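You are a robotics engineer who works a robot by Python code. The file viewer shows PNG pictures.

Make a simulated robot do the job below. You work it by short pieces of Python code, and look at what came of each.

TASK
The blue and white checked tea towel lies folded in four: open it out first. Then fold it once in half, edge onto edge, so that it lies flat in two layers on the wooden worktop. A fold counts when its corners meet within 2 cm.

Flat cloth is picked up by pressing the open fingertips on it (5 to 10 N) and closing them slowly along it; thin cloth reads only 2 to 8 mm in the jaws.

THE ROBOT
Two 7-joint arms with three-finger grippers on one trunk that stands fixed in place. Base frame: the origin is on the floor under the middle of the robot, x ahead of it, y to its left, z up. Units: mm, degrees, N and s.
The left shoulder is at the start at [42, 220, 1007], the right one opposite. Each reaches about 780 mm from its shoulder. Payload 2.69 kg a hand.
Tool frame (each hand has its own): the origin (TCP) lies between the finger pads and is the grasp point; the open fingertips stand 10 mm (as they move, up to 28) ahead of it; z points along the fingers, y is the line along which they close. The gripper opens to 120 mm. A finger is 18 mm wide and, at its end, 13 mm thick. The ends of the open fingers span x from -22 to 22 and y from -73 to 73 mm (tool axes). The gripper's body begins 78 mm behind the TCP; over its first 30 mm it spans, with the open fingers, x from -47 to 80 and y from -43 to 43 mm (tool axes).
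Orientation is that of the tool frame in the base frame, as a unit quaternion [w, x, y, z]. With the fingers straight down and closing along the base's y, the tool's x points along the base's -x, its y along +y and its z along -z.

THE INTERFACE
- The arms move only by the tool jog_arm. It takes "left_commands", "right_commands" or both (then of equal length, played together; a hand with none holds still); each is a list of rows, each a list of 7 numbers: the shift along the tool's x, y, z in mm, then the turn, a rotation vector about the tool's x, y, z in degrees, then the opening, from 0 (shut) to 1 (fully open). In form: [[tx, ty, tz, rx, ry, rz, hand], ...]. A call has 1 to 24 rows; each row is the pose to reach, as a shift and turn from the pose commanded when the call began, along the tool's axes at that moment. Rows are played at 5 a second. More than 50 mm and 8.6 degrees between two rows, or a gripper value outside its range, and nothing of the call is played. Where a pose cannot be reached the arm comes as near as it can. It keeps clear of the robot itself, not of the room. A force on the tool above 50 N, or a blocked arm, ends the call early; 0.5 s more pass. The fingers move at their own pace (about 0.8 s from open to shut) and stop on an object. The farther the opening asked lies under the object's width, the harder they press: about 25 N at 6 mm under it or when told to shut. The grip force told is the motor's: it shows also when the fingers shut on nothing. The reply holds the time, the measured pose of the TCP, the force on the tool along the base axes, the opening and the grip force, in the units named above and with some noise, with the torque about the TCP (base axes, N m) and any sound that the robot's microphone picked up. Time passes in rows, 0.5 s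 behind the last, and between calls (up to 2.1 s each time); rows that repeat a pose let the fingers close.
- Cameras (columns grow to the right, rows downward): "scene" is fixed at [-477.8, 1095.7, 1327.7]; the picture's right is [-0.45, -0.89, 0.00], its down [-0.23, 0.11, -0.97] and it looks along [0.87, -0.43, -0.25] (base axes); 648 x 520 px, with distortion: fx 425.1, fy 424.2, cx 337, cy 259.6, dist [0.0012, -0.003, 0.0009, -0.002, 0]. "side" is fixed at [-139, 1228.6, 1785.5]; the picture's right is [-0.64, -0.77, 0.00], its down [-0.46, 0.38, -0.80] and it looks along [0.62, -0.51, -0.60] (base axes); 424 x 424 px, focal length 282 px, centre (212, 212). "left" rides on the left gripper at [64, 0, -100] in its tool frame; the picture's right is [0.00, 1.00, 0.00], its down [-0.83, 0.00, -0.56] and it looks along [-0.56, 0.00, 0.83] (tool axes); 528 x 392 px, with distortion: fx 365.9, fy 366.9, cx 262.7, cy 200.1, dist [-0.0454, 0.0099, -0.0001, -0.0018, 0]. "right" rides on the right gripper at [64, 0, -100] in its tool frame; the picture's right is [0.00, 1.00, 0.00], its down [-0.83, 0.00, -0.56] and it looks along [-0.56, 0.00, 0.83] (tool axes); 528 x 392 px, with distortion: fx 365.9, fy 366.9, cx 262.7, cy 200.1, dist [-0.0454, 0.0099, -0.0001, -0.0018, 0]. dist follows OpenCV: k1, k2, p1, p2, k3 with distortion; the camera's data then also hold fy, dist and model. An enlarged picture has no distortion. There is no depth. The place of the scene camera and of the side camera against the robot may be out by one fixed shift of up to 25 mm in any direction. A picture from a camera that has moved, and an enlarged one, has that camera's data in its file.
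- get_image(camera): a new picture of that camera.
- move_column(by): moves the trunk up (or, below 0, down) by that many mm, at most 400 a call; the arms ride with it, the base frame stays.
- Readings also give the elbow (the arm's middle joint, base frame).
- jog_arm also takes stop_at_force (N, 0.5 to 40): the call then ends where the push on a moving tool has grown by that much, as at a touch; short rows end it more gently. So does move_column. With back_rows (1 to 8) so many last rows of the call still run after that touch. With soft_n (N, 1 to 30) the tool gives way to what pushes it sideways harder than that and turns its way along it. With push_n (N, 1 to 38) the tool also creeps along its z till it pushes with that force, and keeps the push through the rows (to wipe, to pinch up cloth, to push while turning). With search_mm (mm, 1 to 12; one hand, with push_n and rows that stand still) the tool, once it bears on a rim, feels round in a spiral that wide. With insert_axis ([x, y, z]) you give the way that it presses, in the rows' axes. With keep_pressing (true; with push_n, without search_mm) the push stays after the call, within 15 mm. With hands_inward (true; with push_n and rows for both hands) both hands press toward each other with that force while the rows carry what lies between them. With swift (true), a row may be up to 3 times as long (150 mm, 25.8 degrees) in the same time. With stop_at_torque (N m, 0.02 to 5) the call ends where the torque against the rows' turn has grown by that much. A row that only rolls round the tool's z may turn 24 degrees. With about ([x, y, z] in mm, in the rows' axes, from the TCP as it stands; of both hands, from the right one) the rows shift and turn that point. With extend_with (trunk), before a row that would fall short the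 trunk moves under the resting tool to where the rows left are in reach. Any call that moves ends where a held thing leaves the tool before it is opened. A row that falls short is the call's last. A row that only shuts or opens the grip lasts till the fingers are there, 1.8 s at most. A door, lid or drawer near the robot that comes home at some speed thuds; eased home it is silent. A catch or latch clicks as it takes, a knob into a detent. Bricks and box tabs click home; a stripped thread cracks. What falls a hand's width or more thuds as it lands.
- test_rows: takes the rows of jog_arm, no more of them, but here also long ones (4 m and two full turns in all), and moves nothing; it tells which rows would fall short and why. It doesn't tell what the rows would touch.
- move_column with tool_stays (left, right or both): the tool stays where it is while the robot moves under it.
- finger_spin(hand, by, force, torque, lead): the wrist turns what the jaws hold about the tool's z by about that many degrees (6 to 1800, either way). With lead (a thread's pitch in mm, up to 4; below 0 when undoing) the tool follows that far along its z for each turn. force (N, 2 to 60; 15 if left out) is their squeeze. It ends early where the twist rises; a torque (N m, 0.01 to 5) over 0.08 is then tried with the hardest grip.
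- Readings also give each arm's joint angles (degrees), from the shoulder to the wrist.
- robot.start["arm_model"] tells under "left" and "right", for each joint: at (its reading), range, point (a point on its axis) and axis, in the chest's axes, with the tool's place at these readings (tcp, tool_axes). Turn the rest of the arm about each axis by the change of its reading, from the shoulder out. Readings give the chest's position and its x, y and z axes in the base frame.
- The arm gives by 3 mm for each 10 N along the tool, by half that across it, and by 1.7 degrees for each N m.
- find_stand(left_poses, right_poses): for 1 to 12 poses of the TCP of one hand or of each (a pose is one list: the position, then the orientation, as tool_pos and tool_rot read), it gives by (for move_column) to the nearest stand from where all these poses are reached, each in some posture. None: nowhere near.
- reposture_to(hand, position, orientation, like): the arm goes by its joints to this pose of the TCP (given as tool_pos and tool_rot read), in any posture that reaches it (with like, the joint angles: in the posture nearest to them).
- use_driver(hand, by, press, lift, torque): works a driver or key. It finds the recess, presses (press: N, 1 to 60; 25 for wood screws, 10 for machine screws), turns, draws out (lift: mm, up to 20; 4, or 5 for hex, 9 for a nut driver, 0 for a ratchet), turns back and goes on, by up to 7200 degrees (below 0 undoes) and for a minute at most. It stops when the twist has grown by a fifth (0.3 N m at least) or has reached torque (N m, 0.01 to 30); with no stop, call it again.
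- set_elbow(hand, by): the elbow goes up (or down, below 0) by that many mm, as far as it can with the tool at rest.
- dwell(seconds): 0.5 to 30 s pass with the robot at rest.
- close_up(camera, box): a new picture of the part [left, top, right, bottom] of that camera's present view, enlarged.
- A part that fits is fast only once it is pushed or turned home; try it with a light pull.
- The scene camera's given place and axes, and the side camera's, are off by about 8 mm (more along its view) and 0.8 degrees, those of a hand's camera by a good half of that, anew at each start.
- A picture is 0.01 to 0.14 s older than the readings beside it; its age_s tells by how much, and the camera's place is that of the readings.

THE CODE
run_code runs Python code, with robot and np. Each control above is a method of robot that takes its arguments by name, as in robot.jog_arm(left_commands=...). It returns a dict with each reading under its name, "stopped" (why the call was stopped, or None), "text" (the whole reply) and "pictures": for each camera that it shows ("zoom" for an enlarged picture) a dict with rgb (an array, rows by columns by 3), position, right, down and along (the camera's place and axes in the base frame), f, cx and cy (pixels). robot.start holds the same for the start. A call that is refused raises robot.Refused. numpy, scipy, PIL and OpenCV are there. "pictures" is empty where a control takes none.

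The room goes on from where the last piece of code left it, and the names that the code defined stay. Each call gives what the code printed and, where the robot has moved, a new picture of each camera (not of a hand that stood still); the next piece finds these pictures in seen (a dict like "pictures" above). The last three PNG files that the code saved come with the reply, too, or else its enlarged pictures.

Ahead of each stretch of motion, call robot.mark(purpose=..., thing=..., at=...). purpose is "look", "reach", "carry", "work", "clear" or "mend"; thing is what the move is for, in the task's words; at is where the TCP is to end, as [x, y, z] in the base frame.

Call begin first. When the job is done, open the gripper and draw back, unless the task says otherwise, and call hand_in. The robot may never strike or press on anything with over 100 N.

Request:
begin()

```text
The code runs in /workdir/runs/start0.
time_s: 0.0
left_tool_pos: [378.4, 409.3, 1069.9]
left_tool_rot: [0.001, -0.001, 1.0, 0.0]
left_contact_force: [-0.1, 0.2, 0.1]
left_torque: [0.01, -0.01, -0.01]
left_finger_gap: 120.1
left_grip_force: 0.0
left_joint angles: [169.6, -8.4, -62.2, 75.2, 32.4, -94.3, -54.2]
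left_elbow: [208.7, 200.0, 1246.1]
right_tool_pos: [278.4, 45.1, 1069.8]
right_tool_rot: [0.0, 0.0, 1.0, 0.001]
right_contact_force: [0.4, 0.2, -0.1]
right_torque: [-0.01, 0.02, 0.01]
right_finger_gap: 119.8
right_grip_force: 0.0
right_joint angles: [169.6, 4.0, 80.9, 84.3, -32.8, -93.2, 77.2]
right_elbow: [203.4, -212.9, 1252.9]
trunk travel left (down, up): [-375.0, 63.0]
chest position: [24.2, -1.2, 1014.4]
chest axes: [[0.9264, 0.0, -0.3764], [0.0, 1.0, 0.0], [0.3764, 0.0, 0.9264]]
at 0 s; pictures: scene, right, left, side
```

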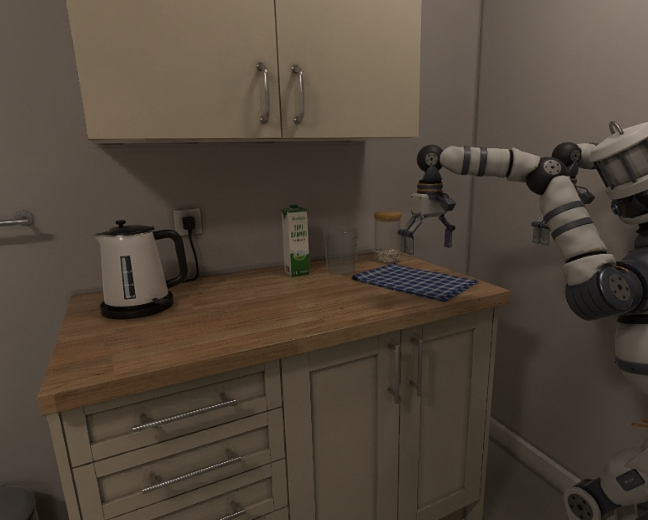

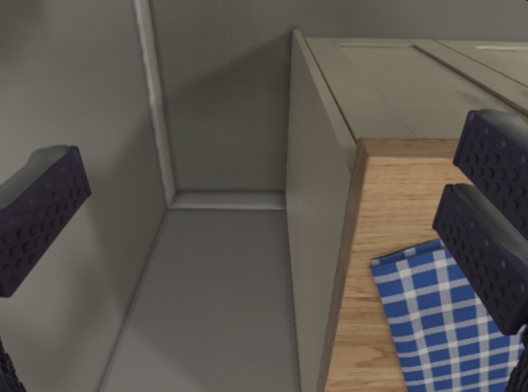

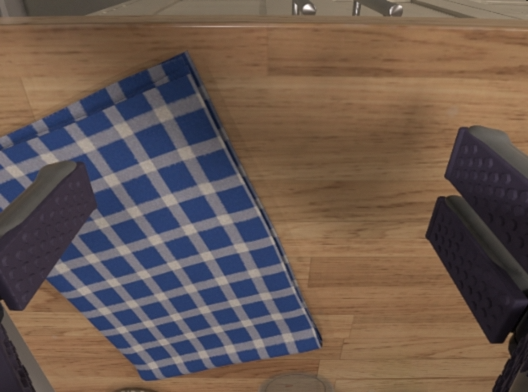

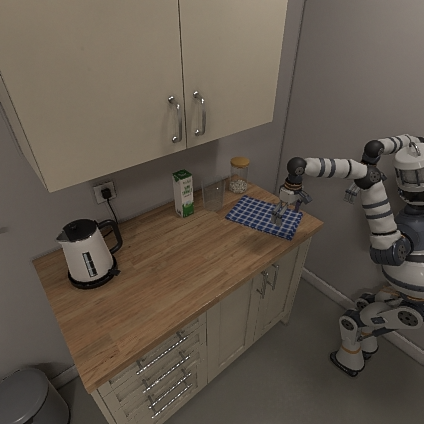

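```python
import numpy as np, cv2
from PIL import Image
S=robot.start
print(S.keys())
for k,v in S['pictures'].items():
    print(k,{a:b for a,b in v.items() if a!='rgb'}, v['rgb'].shape)
print(S['arm_model'])
r=robot.close_up(camera='scene',box=[330,200,520,330])
Image.fromarray(r['pictures']['zoom']['rgb']).save('a.png')
print({a:b for a,b in r['pictures']['zoom'].items() if a!='rgb'})
z_scene=r['pictures']['zoom']
r=robot.close_up(camera='side',box=[195,150,335,260])
Image.fromarray(r['pictures']['zoom']['rgb']).save('b.png')
z_side=r['pictures']['zoom']
r=robot.close_up(camera='left',box=[0,0,400,392])
Image.fromarray(r['pictures']['zoom']['rgb']).save('c.png')
z_left=r['pictures']['zoom']
```

```text
dict_keys(['stopped', 'text', 'time_s', 'left_tool_pos', 'left_tool_rot', 'left_contact_force', 'left_torque', 'left_finger_gap', 'left_grip_force', 'left_joint angles', 'left_elbow', 'right_tool_pos', 'right_tool_rot', 'right_contact_force', 'right_torque', 'right_finger_gap', 'right_grip_force', 'right_joint angles', 'right_elbow', 'trunk travel left (down, up)', 'chest position', 'chest axes', 'pictures', 'arm_model'])
scene {'position': array([-477.8, 1095.7, 1327.7]), 'right': array([-0.4472, -0.8944,  0.    ]), 'down': array([-0.2272,  0.1136, -0.9672]), 'along': array([ 0.8651, -0.4326, -0.254 ]), 'f': 425.1, 'cx': 337.0, 'cy': 259.6, 'fy': 424.2, 'dist': array([ 0.0012, -0.003 ,  0.0009, -0.002 ,  0.    ]), 'model': 'radial', 'age_s': 0.041} (520, 648, 3)
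right {'position': array([ 214.9,   43.6, 1170.3]), 'right': array([-3.e-03,  1.e+00, -1.e-04]), 'down': array([0.8312, 0.0027, 0.556 ]), 'along': array([ 0.556 ,  0.0016, -0.8312]), 'f': 365.9, 'cx': 262.7, 'cy': 200.1, 'fy': 366.9, 'dist': array([-0.0454,  0.0099, -0.0001, -0.0018,  0.    ]), 'model': 'radial', 'age_s': 0.028} (392, 528, 3)
left {'position': array([ 313.7,  409.3, 1171.3]), 'right': array([4.9e-03, 1.0e+00, 3.0e-04]), 'down': array([ 0.8306, -0.0042,  0.557 ]), 'along': array([ 0.557 , -0.0024, -0.8306]), 'f': 365.9, 'cx': 262.7, 'cy': 200.1, 'fy': 366.9, 'dist': array([-0.0454,  0.0099, -0.0001, -0.0018,  0.    ]), 'model': 'radial', 'age_s': 0.046} (392, 528, 3)
side {'position': array([-139. , 1228.6, 1785.5]), 'right': array([-0.6366, -0.7712,  0.    ]), 'down': array([-0.4626,  0.3819, -0.8001]), 'along': array([ 0.6171, -0.5094, -0.5998]), 'f': 282.3, 'cx': 212.0, 'cy': 212.0, 'age_s': 0.04} (424, 424, 3)
{'left': {'at': [169.6, -8.45, -62.22, 75.24, 32.35, -94.29, -54.2], 'range': [[-66.0, 170.0], [-23.0, 147.0], [-147.0, 147.0], [2.0, 144.0], [-164.0, 164.0], [-115.0, 115.0], [-172.0, 172.0]], 'point': [[20.0, 154.2, 0.0], [20.0, 220.2, 0.0], [35.6, 207.4, 85.0], [85.7, 202.2, 284.5], [131.1, 261.5, 335.8], [224.6, 409.3, 388.8], [245.3, 409.4, 337.9]], 'axis': [[0.0, -1.0, 0.0], [-0.9836, 0.0, 0.1806], [-0.1786, 0.1469, -0.9729], [-0.8578, 0.461, 0.2271], [-0.5115, -0.8089, -0.29], [0.7514, -0.5848, 0.3057], [-0.3774, -0.0008, 0.9261]], 'slides': [False, False, False, False, False, False, False], 'tcp': [307.7, 409.5, 184.7], 'tool_axes': [[-0.9261, -0.0002, -0.3774], [-0.0005, 1.0, 0.0007], [0.3774, 0.0008, -0.9261]]}, 'right': {'at': [169.6, 3.99, 80.91, 84.32, -32.77, -93.17, 77.16], 'range': [[-66.0, 170.0], [-23.0, 147.0], [-147.0, 147.0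], [2.0, 144.0], [-164.0, 164.0], [-115.0, 115.0], [-172.0, 172.0]], 'point': [[20.0, -154.2, 0.0], [20.0, -220.2, 0.0], [35.7, -226.3, 85.7], [77.2, -212.6, 286.8], [97.7, -133.6, 326.1], [131.5, 44.3, 350.9], [152.2, 44.4, 300.0]], 'axis': [[0.0, -1.0, 0.0], [0.9836, 0.0, -0.1806], [0.1801, -0.0696, 0.9812], [-0.9692, 0.1576, 0.1891], [0.1848, 0.9733, 0.1359], [0.903, -0.2227, 0.3674], [0.3771, 0.0009, -0.9262]], 'slides': [False, False, False, False, False, False, False], 'tcp': [214.6, 44.5, 146.8], 'tool_axes': [[-0.9262, 0.0005, -0.3771], [0.0002, 1.0, 0.001], [0.3771, 0.0009, -0.9262]]}}
{'position': array([-477.8, 1095.7, 1327.7]), 'right': array([-0.4472, -0.8944,  0.    ]), 'down': array([-0.2272,  0.1136, -0.9672]), 'along': array([ 0.8651, -0.4326, -0.254 ]), 'f': 1445.4, 'cx': 23.8, 'cy': 241.7, 'age_s': 0.041}
at 0 s; pictures: a.png, b.png, c.png
```

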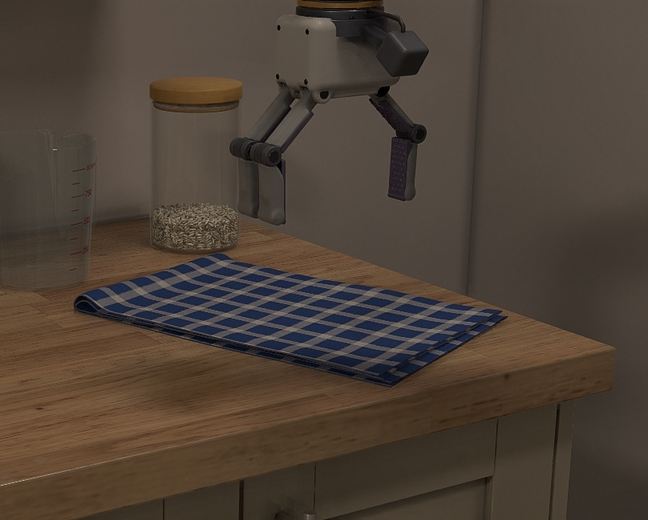

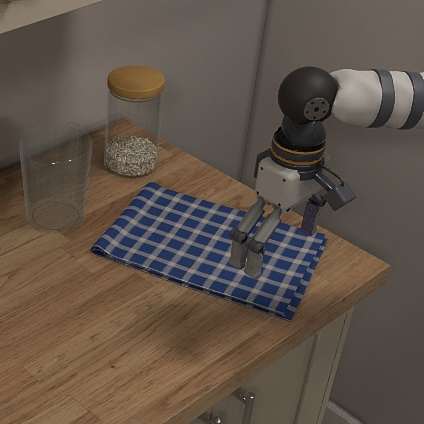

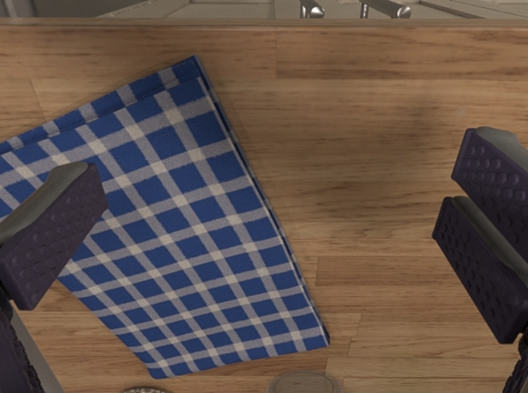

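```python
def zoom(cam,box,name=None):
    r=robot.close_up(camera=cam,box=list(box))
    z=r['pictures']['zoom']
    if name: Image.fromarray(z['rgb']).save(name)
    return z
z1=zoom('left',[120,30,260,135],'a.png')
z2=zoom('left',[240,275,380,380],'b.png')
z3=zoom('right',[345,215,485,320],'c.png')
for z in (z1,z2,z3): print({a:b for a,b in z.items() if a!='rgb'})
```

```text
{'position': array([ 313.7,  409.3, 1171.3]), 'right': array([4.9e-03, 1.0e+00, 3.0e-04]), 'down': array([ 0.8306, -0.0042,  0.557 ]), 'along': array([ 0.557 , -0.0024, -0.8306]), 'f': 1342.1, 'cx': 533.6, 'cy': 631.0, 'age_s': 0.046}
{'position': array([ 313.7,  409.3, 1171.3]), 'right': array([4.9e-03, 1.0e+00, 3.0e-04]), 'down': array([ 0.8306, -0.0042,  0.557 ]), 'along': array([ 0.557 , -0.0024, -0.8306]), 'f': 1335.8, 'cx': 87.5, 'cy': -273.2, 'age_s': 0.046}
{'position': array([ 214.9,   43.6, 1170.3]), 'right': array([-3.e-03,  1.e+00, -1.e-04]), 'down': array([0.8312, 0.0027, 0.556 ]), 'along': array([ 0.556 ,  0.0016, -0.8312]), 'f': 1331.3, 'cx': -300.6, 'cy': -53.4, 'age_s': 0.028}
at 0 s; pictures: a.png, b.png, c.png
```

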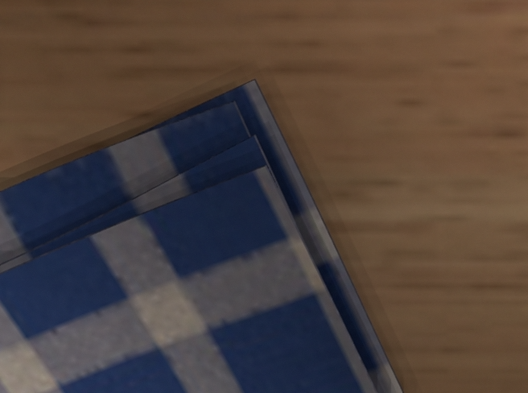

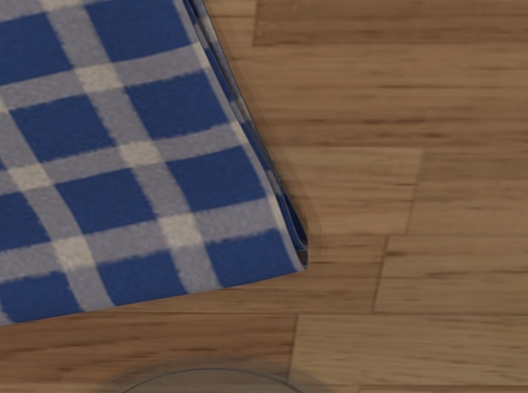

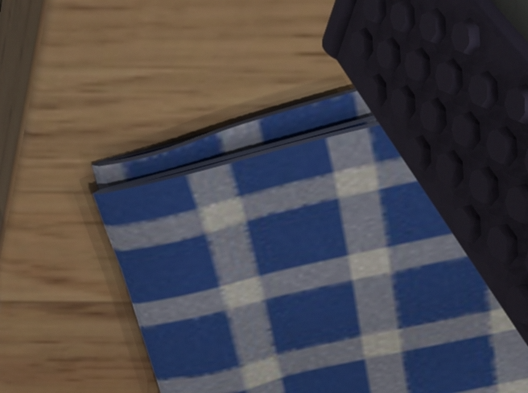

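```python
z4=zoom('scene',[345,250,425,314],'a.png')
z5=zoom('scene',[410,255,490,319],'b.png')
z6=zoom('side',[220,180,310,250],'c.png')
for z in (z4,z5,z6): print({a:b for a,b in z.items() if a!='rgb'})
```

```text
{'position': array([-477.8, 1095.7, 1327.7]), 'right': array([-0.4472, -0.8944,  0.    ]), 'down': array([-0.2272,  0.1136, -0.9672]), 'along': array([ 0.8651, -0.4326, -0.254 ]), 'f': 3440.1, 'cx': -65.1, 'cy': 78.1, 'age_s': 0.041}
{'position': array([-477.8, 1095.7, 1327.7]), 'right': array([-0.4472, -0.8944,  0.    ]), 'down': array([-0.2272,  0.1136, -0.9672]), 'along': array([ 0.8651, -0.4326, -0.254 ]), 'f': 3433.0, 'cx': -590.0, 'cy': 38.3, 'age_s': 0.041}
{'position': array([-139. , 1228.6, 1785.5]), 'right': array([-0.6366, -0.7712,  0.    ]), 'down': array([-0.4626,  0.3819, -0.8001]), 'along': array([ 0.6171, -0.5094, -0.5998]), 'f': 1329.8, 'cx': -37.7, 'cy': 197.9, 'age_s': 0.04}
at 0 s; pictures: a.png, b.png, c.png
```

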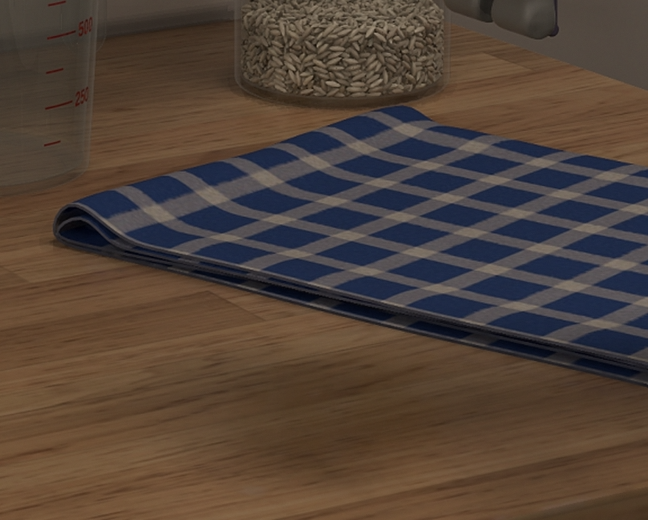

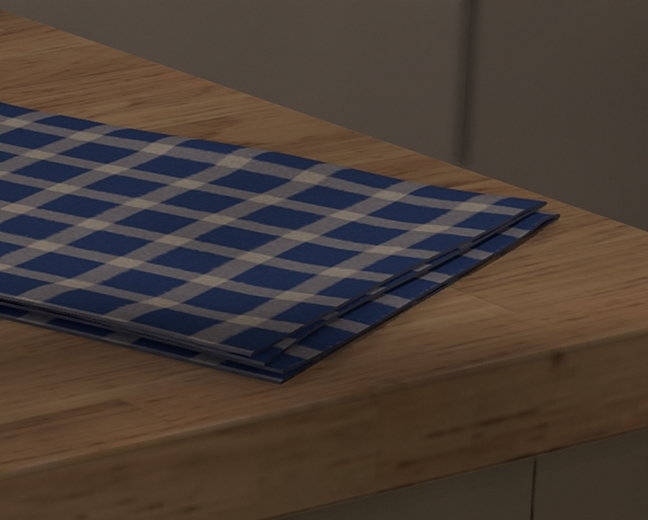

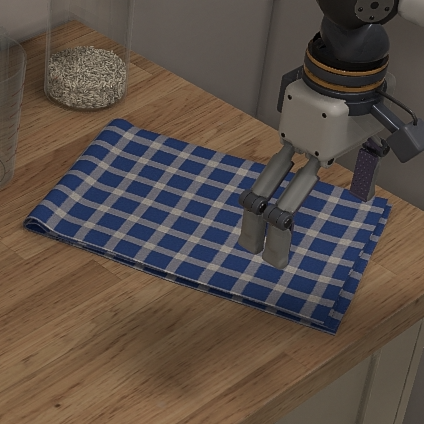

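```python
def ray(c,u,v):
    fx=c['f']; fy=c.get('fy',fx)
    if c.get('dist') is not None:
        K=np.array([[fx,0,c['cx']],[0,fy,c['cy']],[0,0,1]])
        p=cv2.undistortPoints(np.array([[[u,v]]],float),K,np.array(c['dist'],float))[0,0]
    else: p=np.array([(u-c['cx'])/fx,(v-c['cy'])/fy])
    d=np.array(c['along'])+p[0]*np.array(c['right'])+p[1]*np.array(c['down'])
    return np.array(c['position'],float),d/np.linalg.norm(d)
def onz(c,u,v,z):
    o,d=ray(c,u,v); return o+d*(z-o[2])/d[2]
def tri(*obs):
    A=np.zeros((3,3));b=np.zeros(3);R=[]
    for c,u,v in obs:
        o,d=ray(c,u,v);M=np.eye(3)-np.outer(d,d);A+=M;b+=M@o;R.append((o,M))
    p=np.linalg.solve(A,b)
    return p.round(1),[round(float(np.linalg.norm(M@(p-o))),1) for o,M in R]
def proj(c,P):
    P=np.atleast_2d(np.array(P,float))-np.array(c['position'])
    X=P@np.array(c['right']);Y=P@np.array(c['down']);Z=P@np.array(c['along'])
    x=X/Z;y=Y/Z
    if c.get('dist') is not None:
        k1,k2,p1,p2,k3=c['dist'];r2=x*x+y*y;f=1+k1*r2+k2*r2**2+k3*r2**3
        x,y=x*f+2*p1*x*y+p2*(r2+2*x*x),y*f+p1*(r2+2*y*y)+2*p2*x*y
    return np.stack([c['f']*x+c['cx'],c.get('fy',c['f'])*y+c['cy']],1)
P0=S['pictures']
print('nearleft',tri((z1,255,79),(z5,281,382),(z6,335,334)), tri((z5,281,382),(z6,335,334)))
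print('nearright',tri((z3,93,163),(z5,559,215),(z6,391,204)))
print('farleft',tri((z2,307,262),(z4,55,230),(z6,24,224)))
print('table corner',tri((P0['right'],361,139),(z_scene,614,347),(z_side,390,265)))
for z in (880,890,900,910):
    print(z,onz(z1,255,79,z).round(),onz(z3,93,163,z).round(),onz(P0['left'],264,22,z).round(),onz(P0['right'],440,139,z).round(),onz(z5,281,382,z).round(),onz(z6,335,334,z).round())
```

```text
nearleft (array([358.9, 358. , 924.3]), [5.5, 5.1, 3.3]) (array([353.7, 359.7, 926.5]), [3.1, 3.1])
nearright (array([446.2, 143.9, 924.7]), [2.1, 4.4, 3.9])
farleft (array([671. , 472.6, 923.9]), [3.3, 4.5, 2.7])
table corner (array([337.1, 122.6, 920.9]), [10.2, 8.9, 5.1])
880 [373. 352. 880.] [485. 160. 880.] [353. 410. 880.] [345. 198. 880.] [452. 269. 880.] [381. 317. 880.]
890 [371. 354. 890.] [476. 156. 890.] [352. 410. 890.] [340. 193. 890.] [432. 287. 890.] [375. 327. 890.]
900 [369. 356. 900.] [467. 152. 900.] [350. 410. 900.] [336. 188. 900.] [411. 306. 900.] [369. 337. 900.]
910 [367. 358. 910.] [457. 148. 910.] [349. 410. 910.] [331. 182. 910.] [390. 324. 910.] [364. 347. 910.]
at 0 s; pictures: none, as the robot has not moved
```

```python
def ortho(c,z=921,xr=(250,1050),yr=(0,1450),s=1.5,grid=100):
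    ys=np.arange(yr[1],yr[0],-s); xs=np.arange(xr[1],xr[0],-s)
    Y,X=np.meshgrid(ys,xs)
    P=np.stack([X.ravel(),Y.ravel(),np.full(X.size,z)],1)
    uv=proj(c,P).astype(np.float32)
    Z=(P-np.array(c['position']))@np.array(c['along'])
    uv[Z<1]=-1
    Pc=P-np.array(c['position']); rr=np.hypot(Pc@np.array(c['right']),Pc@np.array(c['down']))/np.maximum(Z,1e-3)
    uv[rr>1.3]=-1
    im=cv2.remap(np.ascontiguousarray(c['rgb']),uv[:,0].reshape(X.shape),uv[:,1].reshape(X.shape),cv2.INTER_LINEAR)
    im=np.clip(im.astype(float)*1.4,0,255).astype(np.uint8)
    if grid:
      for x in range(int(np.ceil(xr[0]/grid))*grid,xr[1],grid):
        v=int((xr[1]-x)/s); cv2.line(im,(0,v),(im.shape[1],v),(0,200,0),1); cv2.putText(im,str(x),(2,v-2),0,0.4,(255,255,0),1)
      for y in range(int(np.ceil(yr[0]/grid))*grid,yr[1],grid):
        u=int((yr[1]-y)/s); cv2.line(im,(u,0),(u,im.shape[0]),(0,200,0),1); cv2.putText(im,str(y),(u+2,12),0,0.4,(255,255,0),1)
    return im
zs=zoom('scene',[20,110,540,440]); zd=zoom('side',[20,130,340,400])
Image.fromarray(ortho(zs)).save('a.png'); Image.fromarray(ortho(zd)).save('b.png')
a=ortho(P0['left'],xr=(250,900),yr=(0,800),s=1); b=ortho(P0['right'],xr=(250,900),yr=(0,800),s=1)
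Image.fromarray(np.where(a.sum(2,keepdims=True)>0,np.where(b.sum(2,keepdims=True)>0,a//2+b//2,a),b)).save('c.png')
```

```text
at 0 s; pictures: a.png, b.png, c.png
```

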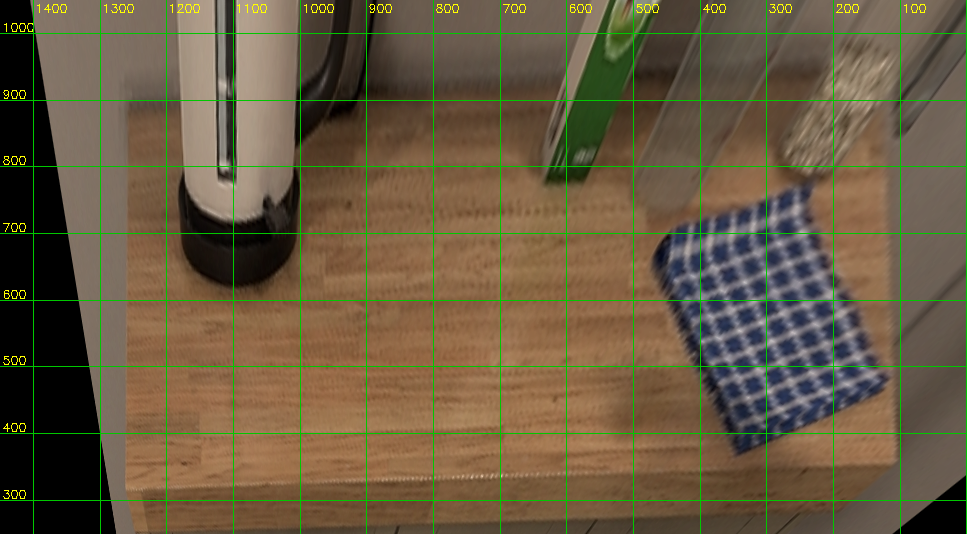

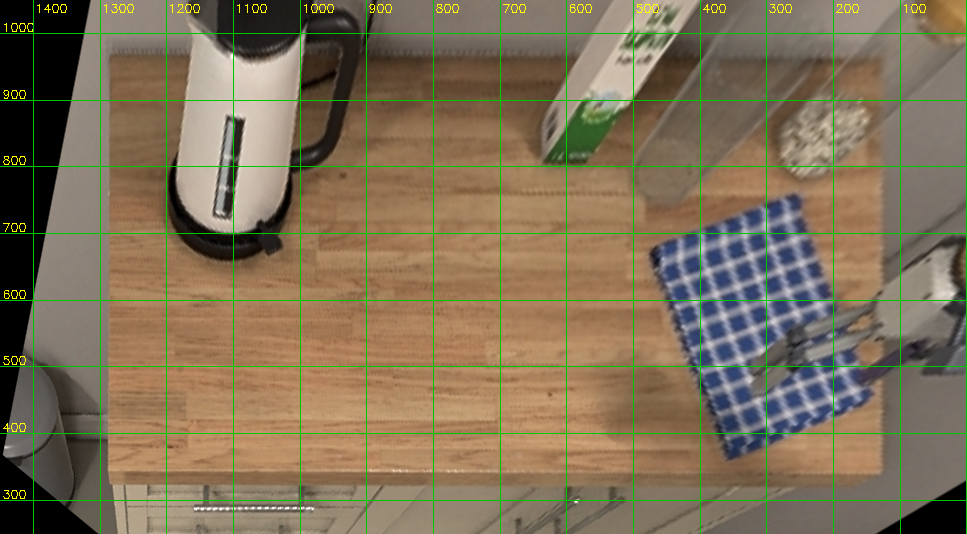

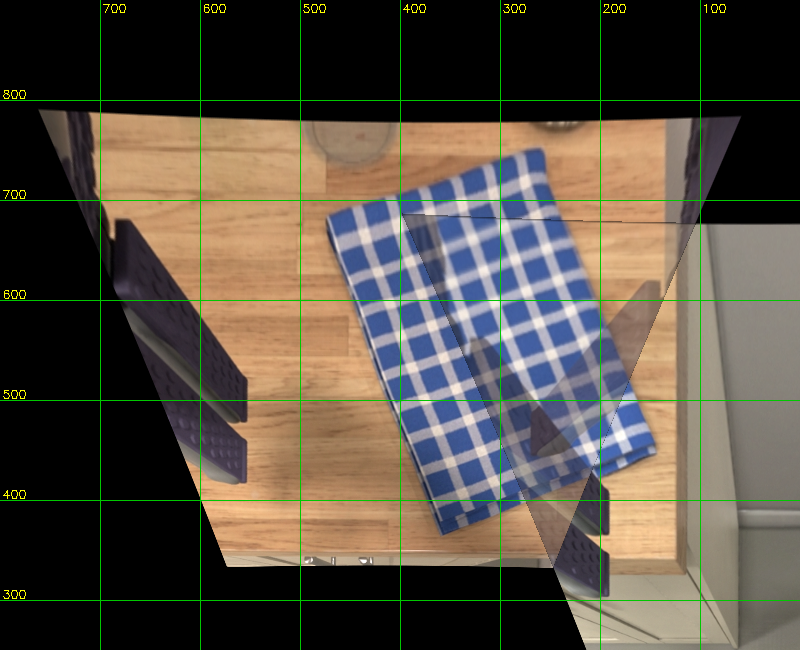

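```python
from scipy.spatial.transform import Rotation as Rot
import time
def q2R(q): return Rot.from_quat([q[1],q[2],q[3],q[0]]).as_matrix()
def R2q(R):
    q=Rot.from_matrix(R).as_quat(); return [float(q[3]),float(q[0]),float(q[1]),float(q[2])]
Rdown=np.array([[-1,0,0],[0,1,0],[0,0,-1]],float)
def Rz(a): return Rot.from_euler('z',a,degrees=True).as_matrix()
def ori(yaw=0,tilt=0,az=0):
    # yaw about vertical of the straight-down pose; then lean the fingers by tilt toward azimuth az
    ax=np.array([np.sin(np.radians(az)),-np.cos(np.radians(az)),0])
    return Rot.from_rotvec(ax*np.radians(tilt)).as_matrix()@Rz(yaw)@Rdown
print(ori(0,30,0)[:,2])
SH={'left':np.array([42,220.]),'right':np.array([42,-220.])}
t=time.time()
def fs(hand,p,R):
    try:
        r=robot.find_stand(**{hand+'_poses':[list(map(float,p))+R2q(R)]})
    except robot.Refused as e: return str(e)
    return r
r=fs('left',[600,400,930],ori(0,20,20)); print(r['text'], {k:v for k,v in r.items() if k not in('text','pictures')}, time.time()-t)
r=fs('left',[780,220,930],ori(0,20,0)); print(r['text'], time.time()-t)
for a,b in [((88,139),(57,188)),((418,136),(273,180)),((282,138),(186,176))]:
    print(tri((P0['scene'],*a),(P0['side'],*b)))
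print(tri((P0['scene'],264,121),(P0['side'],178,141)),tri((P0['scene'],297,121),(P0['side'],199,133)))
```

```text
[ 0.5        0.        -0.8660254]
by: 0.0 {'stopped': None, 'by': 0.0} 0.2270958423614502
by: None 0.4260282516479492
(array([ 677.5, 1141.9, 1350.8]), [9.9, 9.9])
(array([ 326.8,  537.5, 1335.7]), [41.9, 41.9])
(array([ 521.4,  765.3, 1342. ]), [23.7, 23.7])
(array([ 641.6,  741.2, 1399.3]), [6.4, 6.4]) (array([ 646.8,  647.4, 1402.5]), [6.7, 6.7])
at 0 s; pictures: scene, side
```

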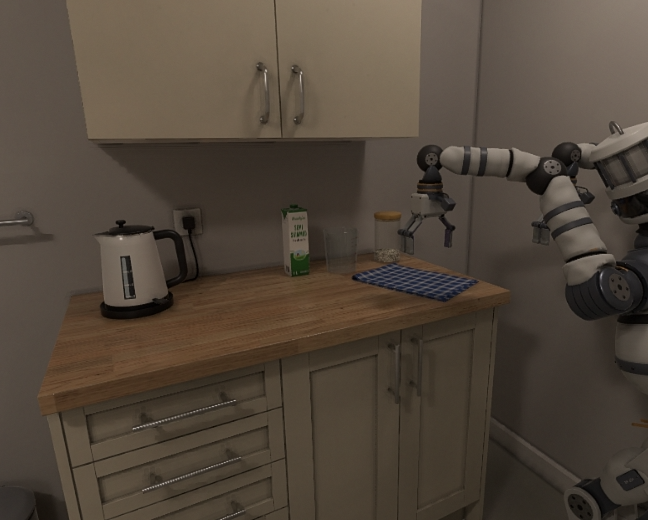

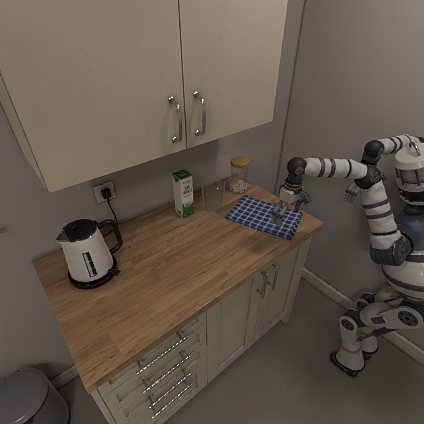

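```python
for hand,az in (('left',0),('left',55),('right',35)):
  for tilt in (0,20,40,60,80):
    out=[]
    for mode in ('any','0'):
      lo,hi=450,900;byl=None
      while hi-lo>8:
        m=(lo+hi)/2
        p=np.r_[SH[hand]+m*np.array([np.cos(np.radians(az)),np.sin(np.radians(az))]),930]
        r=fs(hand,p,ori(az,tilt,az))
        by=r['by'] if isinstance(r,dict) else None
        ok = by is not None and (mode=='any' or by==0)
        if ok: lo=m;byl=by
        else: hi=m
      out.append((round(lo),byl))
    print(hand,az,tilt,out)
```

```text
left 0 0 [(513, 0.0), (513, 0.0)]
left 0 20 [(591, 0.0), (591, 0.0)]
left 0 40 [(668, 0.0), (668, 0.0)]
left 0 60 [(724, -100.0), (710, 0.0)]
left 0 80 [(766, -100.0), (668, 0.0)]
left 55 0 [(513, 0.0), (513, 0.0)]
left 55 20 [(591, 0.0), (591, 0.0)]
left 55 40 [(668, 0.0), (668, 0.0)]
left 55 60 [(724, 0.0), (724, 0.0)]
left 55 80 [(759, -100.0), (668, 0.0)]
right 35 0 [(513, 0.0), (513, 0.0)]
right 35 20 [(591, 0.0), (591, 0.0)]
right 35 40 [(668, 0.0), (668, 0.0)]
right 35 60 [(724, 0.0), (724, 0.0)]
right 35 80 [(759, -100.0), (668, 0.0)]
at 0 s; pictures: scene, side
```

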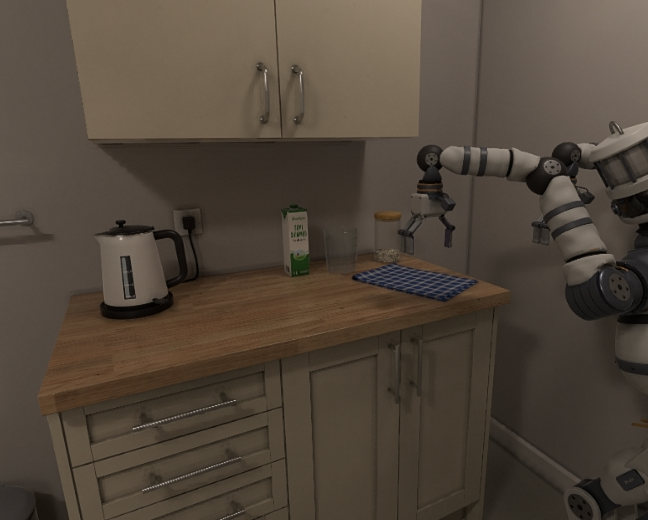

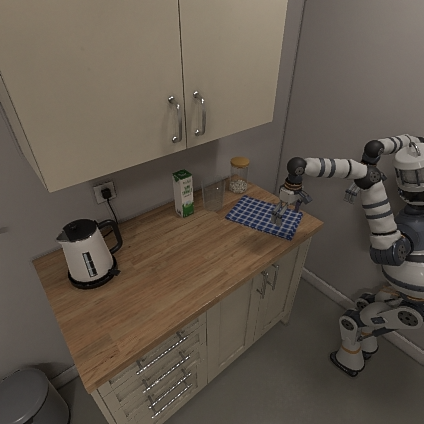

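```python
from scipy.spatial.transform import Slerp
from scipy.interpolate import PchipInterpolator, CubicSpline
ZT=921.
last=dict(S)
CMD={h:[np.array(S[h+'_tool_pos'],float),Rdown.copy(),1.0] for h in ('left','right')}
def meas(h): return np.array(last[h+'_tool_pos'],float),q2R(last[h+'_tool_rot'])
def path(h,wps,n=None,step=38,ang=7.0,ease=True,start=None):
    """wps: list of (pos,R,grip); smooth path from the commanded pose"""
    s0=start or CMD[h]
    W=[tuple(s0)]+[(np.array(p,float),R,g) for p,R,g in wps]
    P=np.array([w[0] for w in W]); Rs=Rot.from_matrix([w[1] for w in W]); G=np.array([w[2] for w in W])
    d=np.array([max(np.linalg.norm(P[i+1]-P[i])/step,np.degrees((Rs[i].inv()*Rs[i+1]).magnitude())/ang,0.3) for i in range(len(W)-1)])
    T=np.r_[0,np.cumsum(d)]
    if n is None: n=int(np.ceil(T[-1]))+(2 if ease else 0)
    w=np.ones(n)
    if ease and n>=5: w[0]=w[-1]=0.35; w[1]=w[-2]=0.75
    t=np.minimum(np.cumsum(w)/w.sum()*T[-1],T[-1])
    pp=PchipInterpolator(T,P)(t); rr=Slerp(T,Rs)(t).as_matrix(); gg=np.interp(t,T,G)
    return [(pp[i],rr[i],float(gg[i])) for i in range(n)]
def torows(h,poses,base=None):
    p0,R0,_=base or CMD[h]
    return [list(map(float,np.r_[R0.T@(p-p0),np.degrees(Rot.from_matrix(R0.T@R).as_rotvec()),np.clip(g,0,1)])) for p,R,g in poses]
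def brief(r,hs=('left','right')):
    print('t',r.get('time_s'),'stopped:',r.get('stopped'))
    for h in hs:
        print(' ',h,r[h+'_tool_pos'],r[h+'_tool_rot'],'F',r[h+'_contact_force'],'gap',r[h+'_finger_gap'],'grip',r[h+'_grip_force'],'\n    J',r[h+'_joint angles'],'elb',r[h+'_elbow'])
def test(left=None,right=None):
    kw={}
    for h,ps in (('left',left),('right',right)):
        if ps:
            if len(ps)>24: ps=[ps[i] for i in np.linspace(0,len(ps)-1,24).round().astype(int)]
            kw[h+'_commands']=torows(h,ps)
    r=robot.test_rows(**kw); print('TEST',r['text']); return r
def play(left=None,right=None,verbose=False,**kw):
    global last
    n=len(left or right); k=int(np.ceil(n/24)); m=int(np.ceil(n/k))
    for i in range(0,n,m):
        a={}; seg={}
        for h,ps in (('left',left),('right',right)):
            if ps: seg[h]=ps[i:i+m]; a[h+'_commands']=torows(h,seg[h])
        r=robot.jog_arm(**a,**kw); last=r
        for h in seg:
            p,R,g=seg[h][-1]; pm,Rm=meas(h)
            if r['stopped'] or 'push_n' in kw or np.linalg.norm(pm-p)>6:
                CMD[h]=[pm,R if np.degrees(Rot.from_matrix(R.T@Rm).magnitude())<1.5 else Rm,g]
            else: CMD[h]=[p.copy(),R.copy(),g]
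        if verbose: print(r['text'])
        else: brief(r,tuple(seg))
        if r['stopped']: break
    return r
c_top=onz(z3,95,188,927); c_bot=onz(z3,93,163,923); e=onz(z3,161,392,927)
print(c_top,c_bot,e, np.degrees(np.arctan2(*(e-c_top)[1::-1])))
print('far right',onz(P0['left'],143,380,932), 'left edge',onz(z1,264,166,927),onz(z2,307,262,930))
uu=np.array([np.cos(np.radians(20.5)),np.sin(np.radians(20.5)),0]); vv=np.array([-uu[1],uu[0],0])
g1=c_top+52*uu+14*vv; print(g1)
pl=path('left',[([g1[0],g1[1],1000],ori(110.5),0.5)])
print(len(pl)); test(left=pl)
```

```text
[450.01073899 143.27763657 927.        ] [445.29945093 142.97015884 923.        ] [529.02604306 175.28883331 927.        ] 22.054175754500154
far right [732.19723804 264.28103975 932.        ] left edge [377.7164008  361.13329614 927.        ] [667.5124476  472.95907276 930.        ]
[493.8147895  174.60183105 927.        ]
18
TEST left hand would fall short: row 14 (row 14: the arm would meet the other arm; short by 8.0 mm and 3.0 degrees; another posture of the arm reaches the last pose; with extend_with the robot looks for a place from which the rows are in reach)
at 0 s; pictures: scene, side
```

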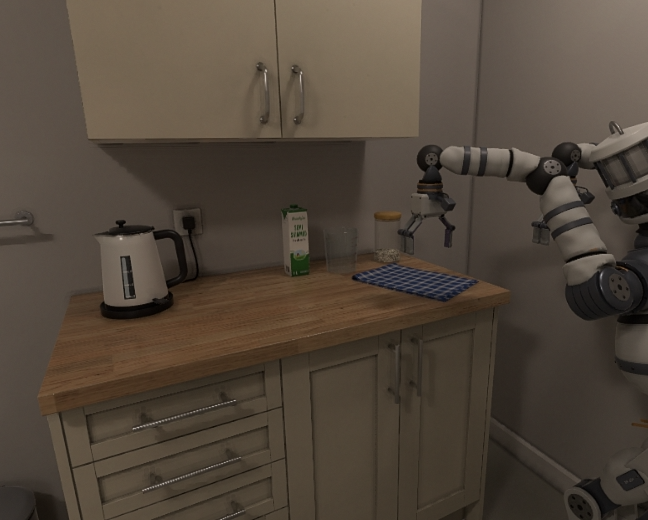

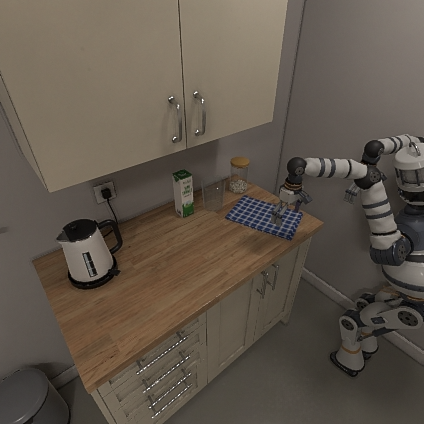

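```python
pl=path('left',[([g1[0],g1[1],985],ori(111),0.5)])
for tgt in ([340,-40,1060],[380,-40,1060]):
  for yaw in (0,-30):
    pr=path('right',[(tgt,ori(yaw),0.5)],n=len(pl))
    print(tgt,yaw); test(left=pl,right=pr)
pl2=path('left',[([g1[0],g1[1],985],ori(111),0.5),([g1[0],g1[1],945],ori(111),0.5),([540,400,1110],ori(70,15,20),0),([400,680,1170],ori(10,30,50),0),([555,670,960],ori(0,42,41),0)])
pr2=path('right',[([360,-40,1060],ori(0),0.5),([360,-40,1060],ori(0),0.5),([492,174,950],ori(-69,8,41),0.5),([400,190,1170],ori(-10,15,41),0),([555,190,960],ori(0,32,41),0)],n=len(pl2))
test(left=pl2); test(right=path('right',[([492,174,950],ori(-69,0,41),0.5)]))
```

```text
[340, -40, 1060] 0
TEST every row is in reach
[340, -40, 1060] -30
TEST every row is in reach
[380, -40, 1060] 0
TEST every row is in reach
[380, -40, 1060] -30
TEST every row is in reach
TEST left hand would fall short: row 5, 6, 7, 15, 16, 17, 18, 19, 20 (row 5: the arm would meet the other arm; short by 9.0 mm and 3.0 degrees; another posture of the arm reaches the last pose; with extend_with the robot looks for a place from which the rows are in reach)
TEST right hand would fall short: row 8, 9, 10, 11, 12 (row 8: the arm would meet the robot's body; short by 20.0 mm and 5.0 degrees; no clear posture reaches the last pose from here; it does with the tool turned by [27.0, -12.0, 0.0] degrees about the base axes; with extend_with the robot looks for a place from which the rows are in reach)
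at 0 s; pictures: scene, side
```

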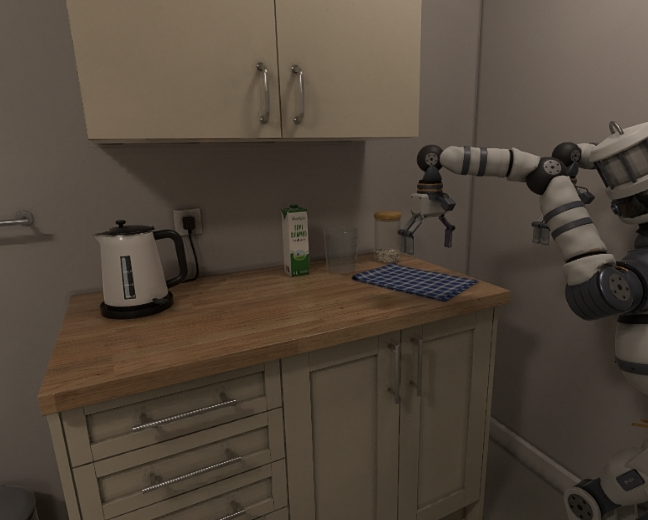

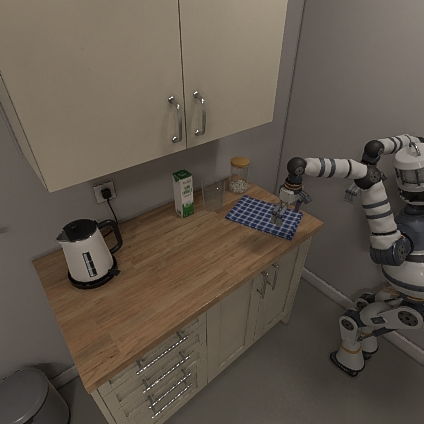

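```python
def azi(h,p): return float(np.degrees(np.arctan2(p[1]-SH[h][1],p[0]-SH[h][0])))
def rad(h,p): return float(np.hypot(p[1]-SH[h][1],p[0]-SH[h][0]))
def qt(left=None,right=None):
    kw={}
    for h,ps in (('left',left),('right',right)):
        if ps:
            if len(ps)>24: ps=[ps[i] for i in np.linspace(0,len(ps)-1,24).round().astype(int)]
            kw[h+'_commands']=torows(h,ps)
    return robot.test_rows(**kw)['text']
for p in ([370,160,950],[400,170,950],[450,160,950],[492,174,950],[560,160,950],[620,150,950],[680,150,950],[700,150,960]):
    for tilt in range(0,70,5):
        pr=path('right',[(p,ori(0,tilt,azi('right',p)),0.5)],n=6,ease=False)
        pl=path('left',[([380,560,1070],ori(0),1)],n=6,ease=False)
        t=qt(pl,pr)
        if 'every row' in t: break
        tl=t
    print(p,round(rad('right',p)),tilt,tl[-260:] if tilt else '')
```

```text
[370, 160, 950] 502 0 
[400, 170, 950] 529 10 et the robot's body; short by 9.0 mm and 0.0 degrees; no clear posture reaches the last pose from here; it does with the tool turned by [15.0, 0.0, 1.0] degrees about the base axes; with extend_with the robot looks for a place from which the rows are in reach)
[450, 160, 950] 558 15 et the robot's body; short by 6.0 mm and 0.0 degrees; no clear posture reaches the last pose from here; it does with the tool turned by [15.0, 0.0, 2.0] degrees about the base axes; with extend_with the robot looks for a place from which the rows are in reach)
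[492, 174, 950] 598 20 the robot's body; short by 36.0 mm and 2.0 degrees; no clear posture reaches the last pose from here; it does with the tool turned by [11.0, -11.0, 0.0] degrees about the base axes; with extend_with the robot looks for a place from which the rows are in reach)
[560, 160, 950] 642 30 the robot's body; short by 30.0 mm and 2.0 degrees; no clear posture reaches the last pose from here; it does with the tool turned by [10.0, -11.0, 1.0] degrees about the base axes; with extend_with the robot looks for a place from which the rows are in reach)
[620, 150, 950] 686 40 the robot's body; short by 31.0 mm and 3.0 degrees; no clear posture reaches the last pose from here; it does with the tool turned by [20.0, -22.0, 4.0] degrees about the base axes; with extend_with the robot looks for a place from which the rows are in reach)
[680, 150, 950] 738 55 the robot's body; short by 26.0 mm and 3.0 degrees; no clear posture reaches the last pose from here; it does with the tool turned by [19.0, -23.0, 6.0] degrees about the base axes; with extend_with the robot looks for a place from which the rows are in reach)
[700, 150, 960] 755 65 right hand would fall short: row 6 (row 6: the arm is stretched; short by 8.0 mm and 1.0 degrees; no clear posture reaches the last pose from here; with extend_with the robot looks for a place from which the rows are in reach)
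at 0 s; pictures: scene, side
```

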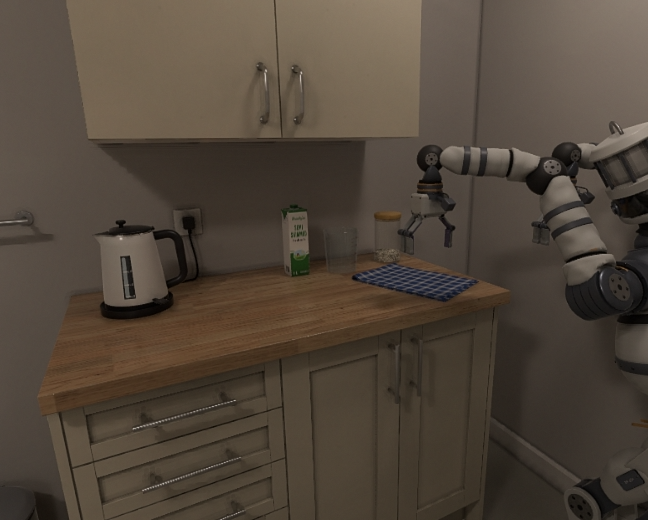

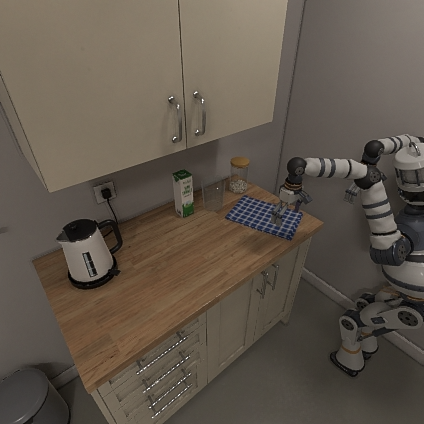

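```python
pl=path('left',[([g1[0],g1[1],985],ori(111),0.5)])
pr=path('right',[([345,-35,1060],ori(20),0.5)],n=len(pl))
t=qt(pl,pr); print(t)
if 'every row' in t:
    robot.mark(purpose='reach',thing='tea towel, folded corner of the top half',at=[float(g1[0]),float(g1[1]),950.])
    r=play(pl,pr)
```

```text
every row is in reach
t 4.4 stopped: stopped in row 15 (right hand): the arm was blocked (forearm on something outside); the commanded pose is now the measured one
  left [461.6, 242.3, 1007.6] [0.003, -0.644, 0.765, 0.002] F [0.1, 0.8, 0.8] gap 67.6 grip 0.1 
    J [166.5, -23.8, -41.6, 76.9, 38.9, -87.1, 50.2] elb [217.9, 118.3, 1218.1]
  right [325.0, 1.5, 1061.6] [0.004, -0.138, 0.99, -0.004] F [-0.4, 0.4, 0.6] gap 68.1 grip 0.2 
    J [158.8, 11.1, 86.8, 85.2, -45.2, -99.4, 60.7] elb [242.7, -248.0, 1218.4]
at 4 s; hardest press of base, trunk or arm so far: 55 N; pictures: scene, right, left, side
```

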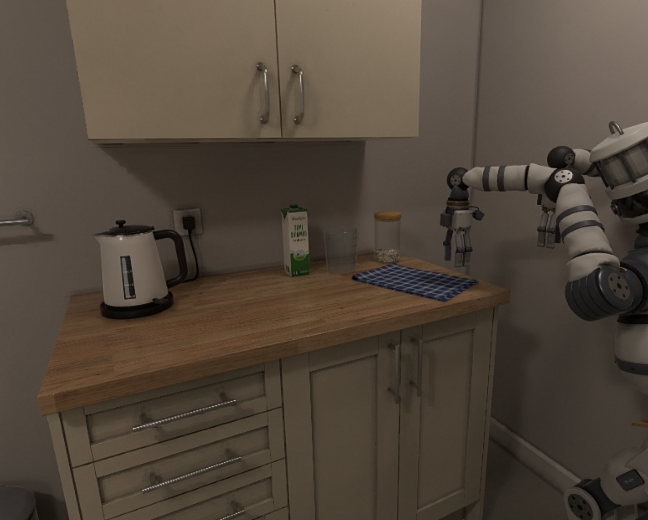

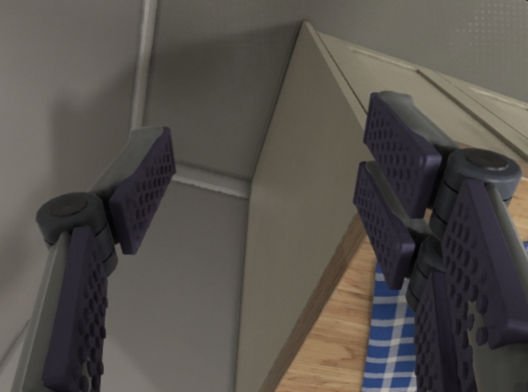

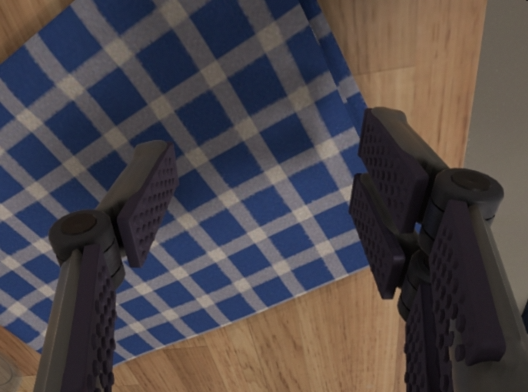

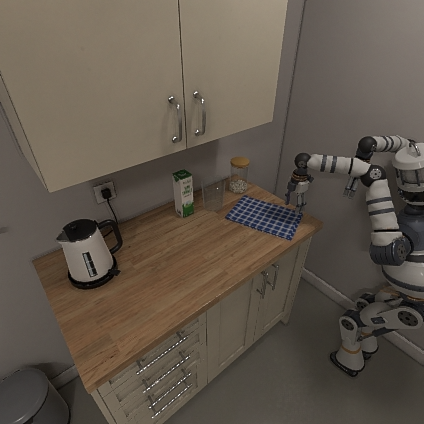

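```python
print(r['text'])
print('floor corner',onz(P0['right'],168,207,0),onz(P0['right'],160,150,0), onz(P0['right'],138,0,0))
print('skirting top',onz(P0['right'],165,190,80),onz(P0['right'],135,0,80))
print('room corner',tri((P0['scene'],481,100),(P0['side'],297,90)))
o,d=ray(P0['scene'],481,100); 
for X in (940,960,970): print(o+d*(X-o[0])/d[0])
o,d=ray(P0['side'],297,90)
for X in (940,960,970): print(o+d*(X-o[0])/d[0])
za=zoom('scene',[480,90,648,300],'a.png'); zb=zoom('side',[310,100,424,230],'b.png')
```

```text
time_s: 4.4
left_tool_pos: [461.6, 242.3, 1007.6]
left_tool_rot: [0.003, -0.644, 0.765, 0.002]
left_contact_force: [0.1, 0.8, 0.8]
left_torque: [-0.01, 0.0, 0.01]
left_finger_gap: 67.6
left_grip_force: 0.1
left_joint angles: [166.5, -23.8, -41.6, 76.9, 38.9, -87.1, 50.2]
left_elbow: [217.9, 118.3, 1218.1]
right_tool_pos: [325.0, 1.5, 1061.6]
right_tool_rot: [0.004, -0.138, 0.99, -0.004]
right_contact_force: [-0.4, 0.4, 0.6]
right_torque: [-0.03, -0.04, -0.01]
right_finger_gap: 68.1
right_grip_force: 0.2
right_joint angles: [158.8, 11.1, 86.8, 85.2, -45.2, -99.4, 60.7]
right_elbow: [242.7, -248.0, 1218.4]
left joints allow a turn about the tool's z of: [220.0, -120.0]
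right joints allow a turn about the tool's z of: [120.0, -240.0]
the right forearm leant on something, up to 56 N
trunk travel left (down, up): [-375.0, 63.0]
chest position: [24.0, -0.8, 1014.5]
chest axes: [[0.9266, -0.0002, -0.376], [0.0, 1.0, -0.0004], [0.376, 0.0004, 0.9266]]
hardest press of base, trunk or arm so far: 55 N
stops so far: 1
stopped in row 15 (right hand): the arm was blocked (forearm on something outside); the commanded pose is now the measured one
floor corner [1031.20574282 -323.71233673    0.        ] [ 786.25575983 -317.81038962    0.        ] [ 313.79426578 -311.3168276     0.        ]
skirting top [ 902.52884292 -298.95824896   80.        ] [ 306.96833347 -295.06846196   80.        ]
room corner (array([ 662.4,   20.2, 1467.6]), [30.9, 30.9])
[ 940.         -287.80897875 1524.40745908]
[ 960.         -307.32525719 1527.1822857 ]
[ 970.         -317.08339641 1528.56969901]
[ 940.         -335.78987075 1347.18929574]
[ 960.         -364.78690265 1339.06490826]
[ 970.         -379.28541859 1335.00271453]
at 4 s; hardest press of base, trunk or arm so far: 55 N; pictures: a.png, b.png
```

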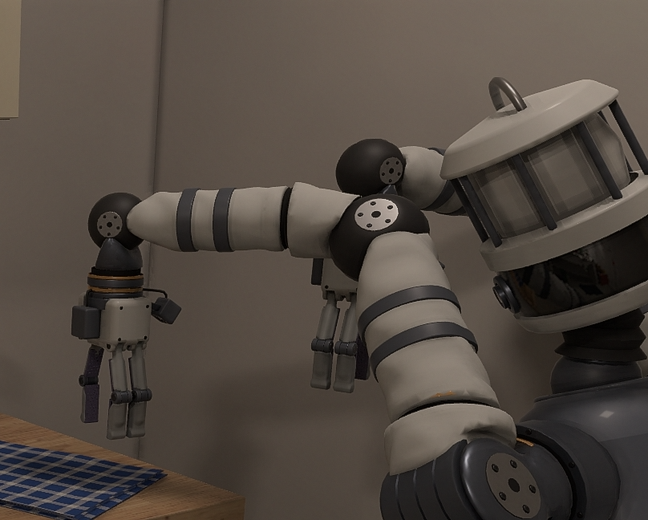

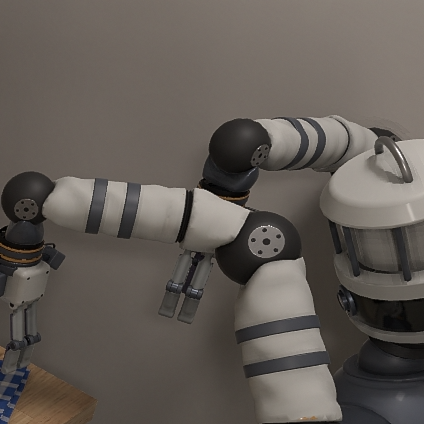

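```python
def shoulder(h):
    c=np.array(last['chest position']);A=np.array(last['chest axes'])
    return c+A[0]*20+A[1]*(220.2 if h=='left' else -220.2)
def elbow_circle(h,p,R):
    s=shoulder(h); w=np.array(p)-220.4*R[:,2]; d=np.linalg.norm(w-s); n=(w-s)/d
    a=(292.5**2-270.3**2+d*d)/(2*d); r=np.sqrt(max(292.5**2-a*a,0))
    return s+a*n,n,r,d
def ymin(p,R):
    c,n,r,d=elbow_circle('right',p,R); return c[1]-r*np.sqrt(1-n[1]**2)
print(ymin(*CMD['right'][:2]),CMD)
for tgt in ([400,10,1045],[410,10,1040],[400,20,1050]):
    pl=path('left',[([g1[0],g1[1],985],ori(111),0.5)])
    pr=path('right',[(tgt,ori(20),0.5)],n=len(pl))
    print(tgt,len(pl),[round(ymin(p,R)) for p,R,g in pr],qt(pl,pr))
```

```text
-247.536202611365 {'left': [array([ 461.6,  242.3, 1007.6]), array([[-1.70488433e-01, -9.85357619e-01,  2.01405237e-03],
       [-9.85333619e-01,  1.70498433e-01,  6.92418003e-03],
       [-7.16618632e-03, -8.04020905e-04, -9.99973999e-01]]), 0.5], 'right': [array([ 325. ,    1.5, 1061.6]), array([[-0.96184856, -0.27343331,  0.00903144],
       [-0.27349736,  0.96184856, -0.00682162],
       [-0.00682162, -0.00903144, -0.99993595]]), 0.5]}
[400, 10, 1045] 7 [-246, -242, -237, -231, -224, -219, -216] every row is in reach
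[410, 10, 1040] 7 [-246, -242, -236, -229, -222, -215, -212] every row is in reach
[400, 20, 1050] 7 [-245, -240, -232, -224, -215, -207, -204] every row is in reach
at 4 s; hardest press of base, trunk or arm so far: 55 N; pictures: scene, side
```

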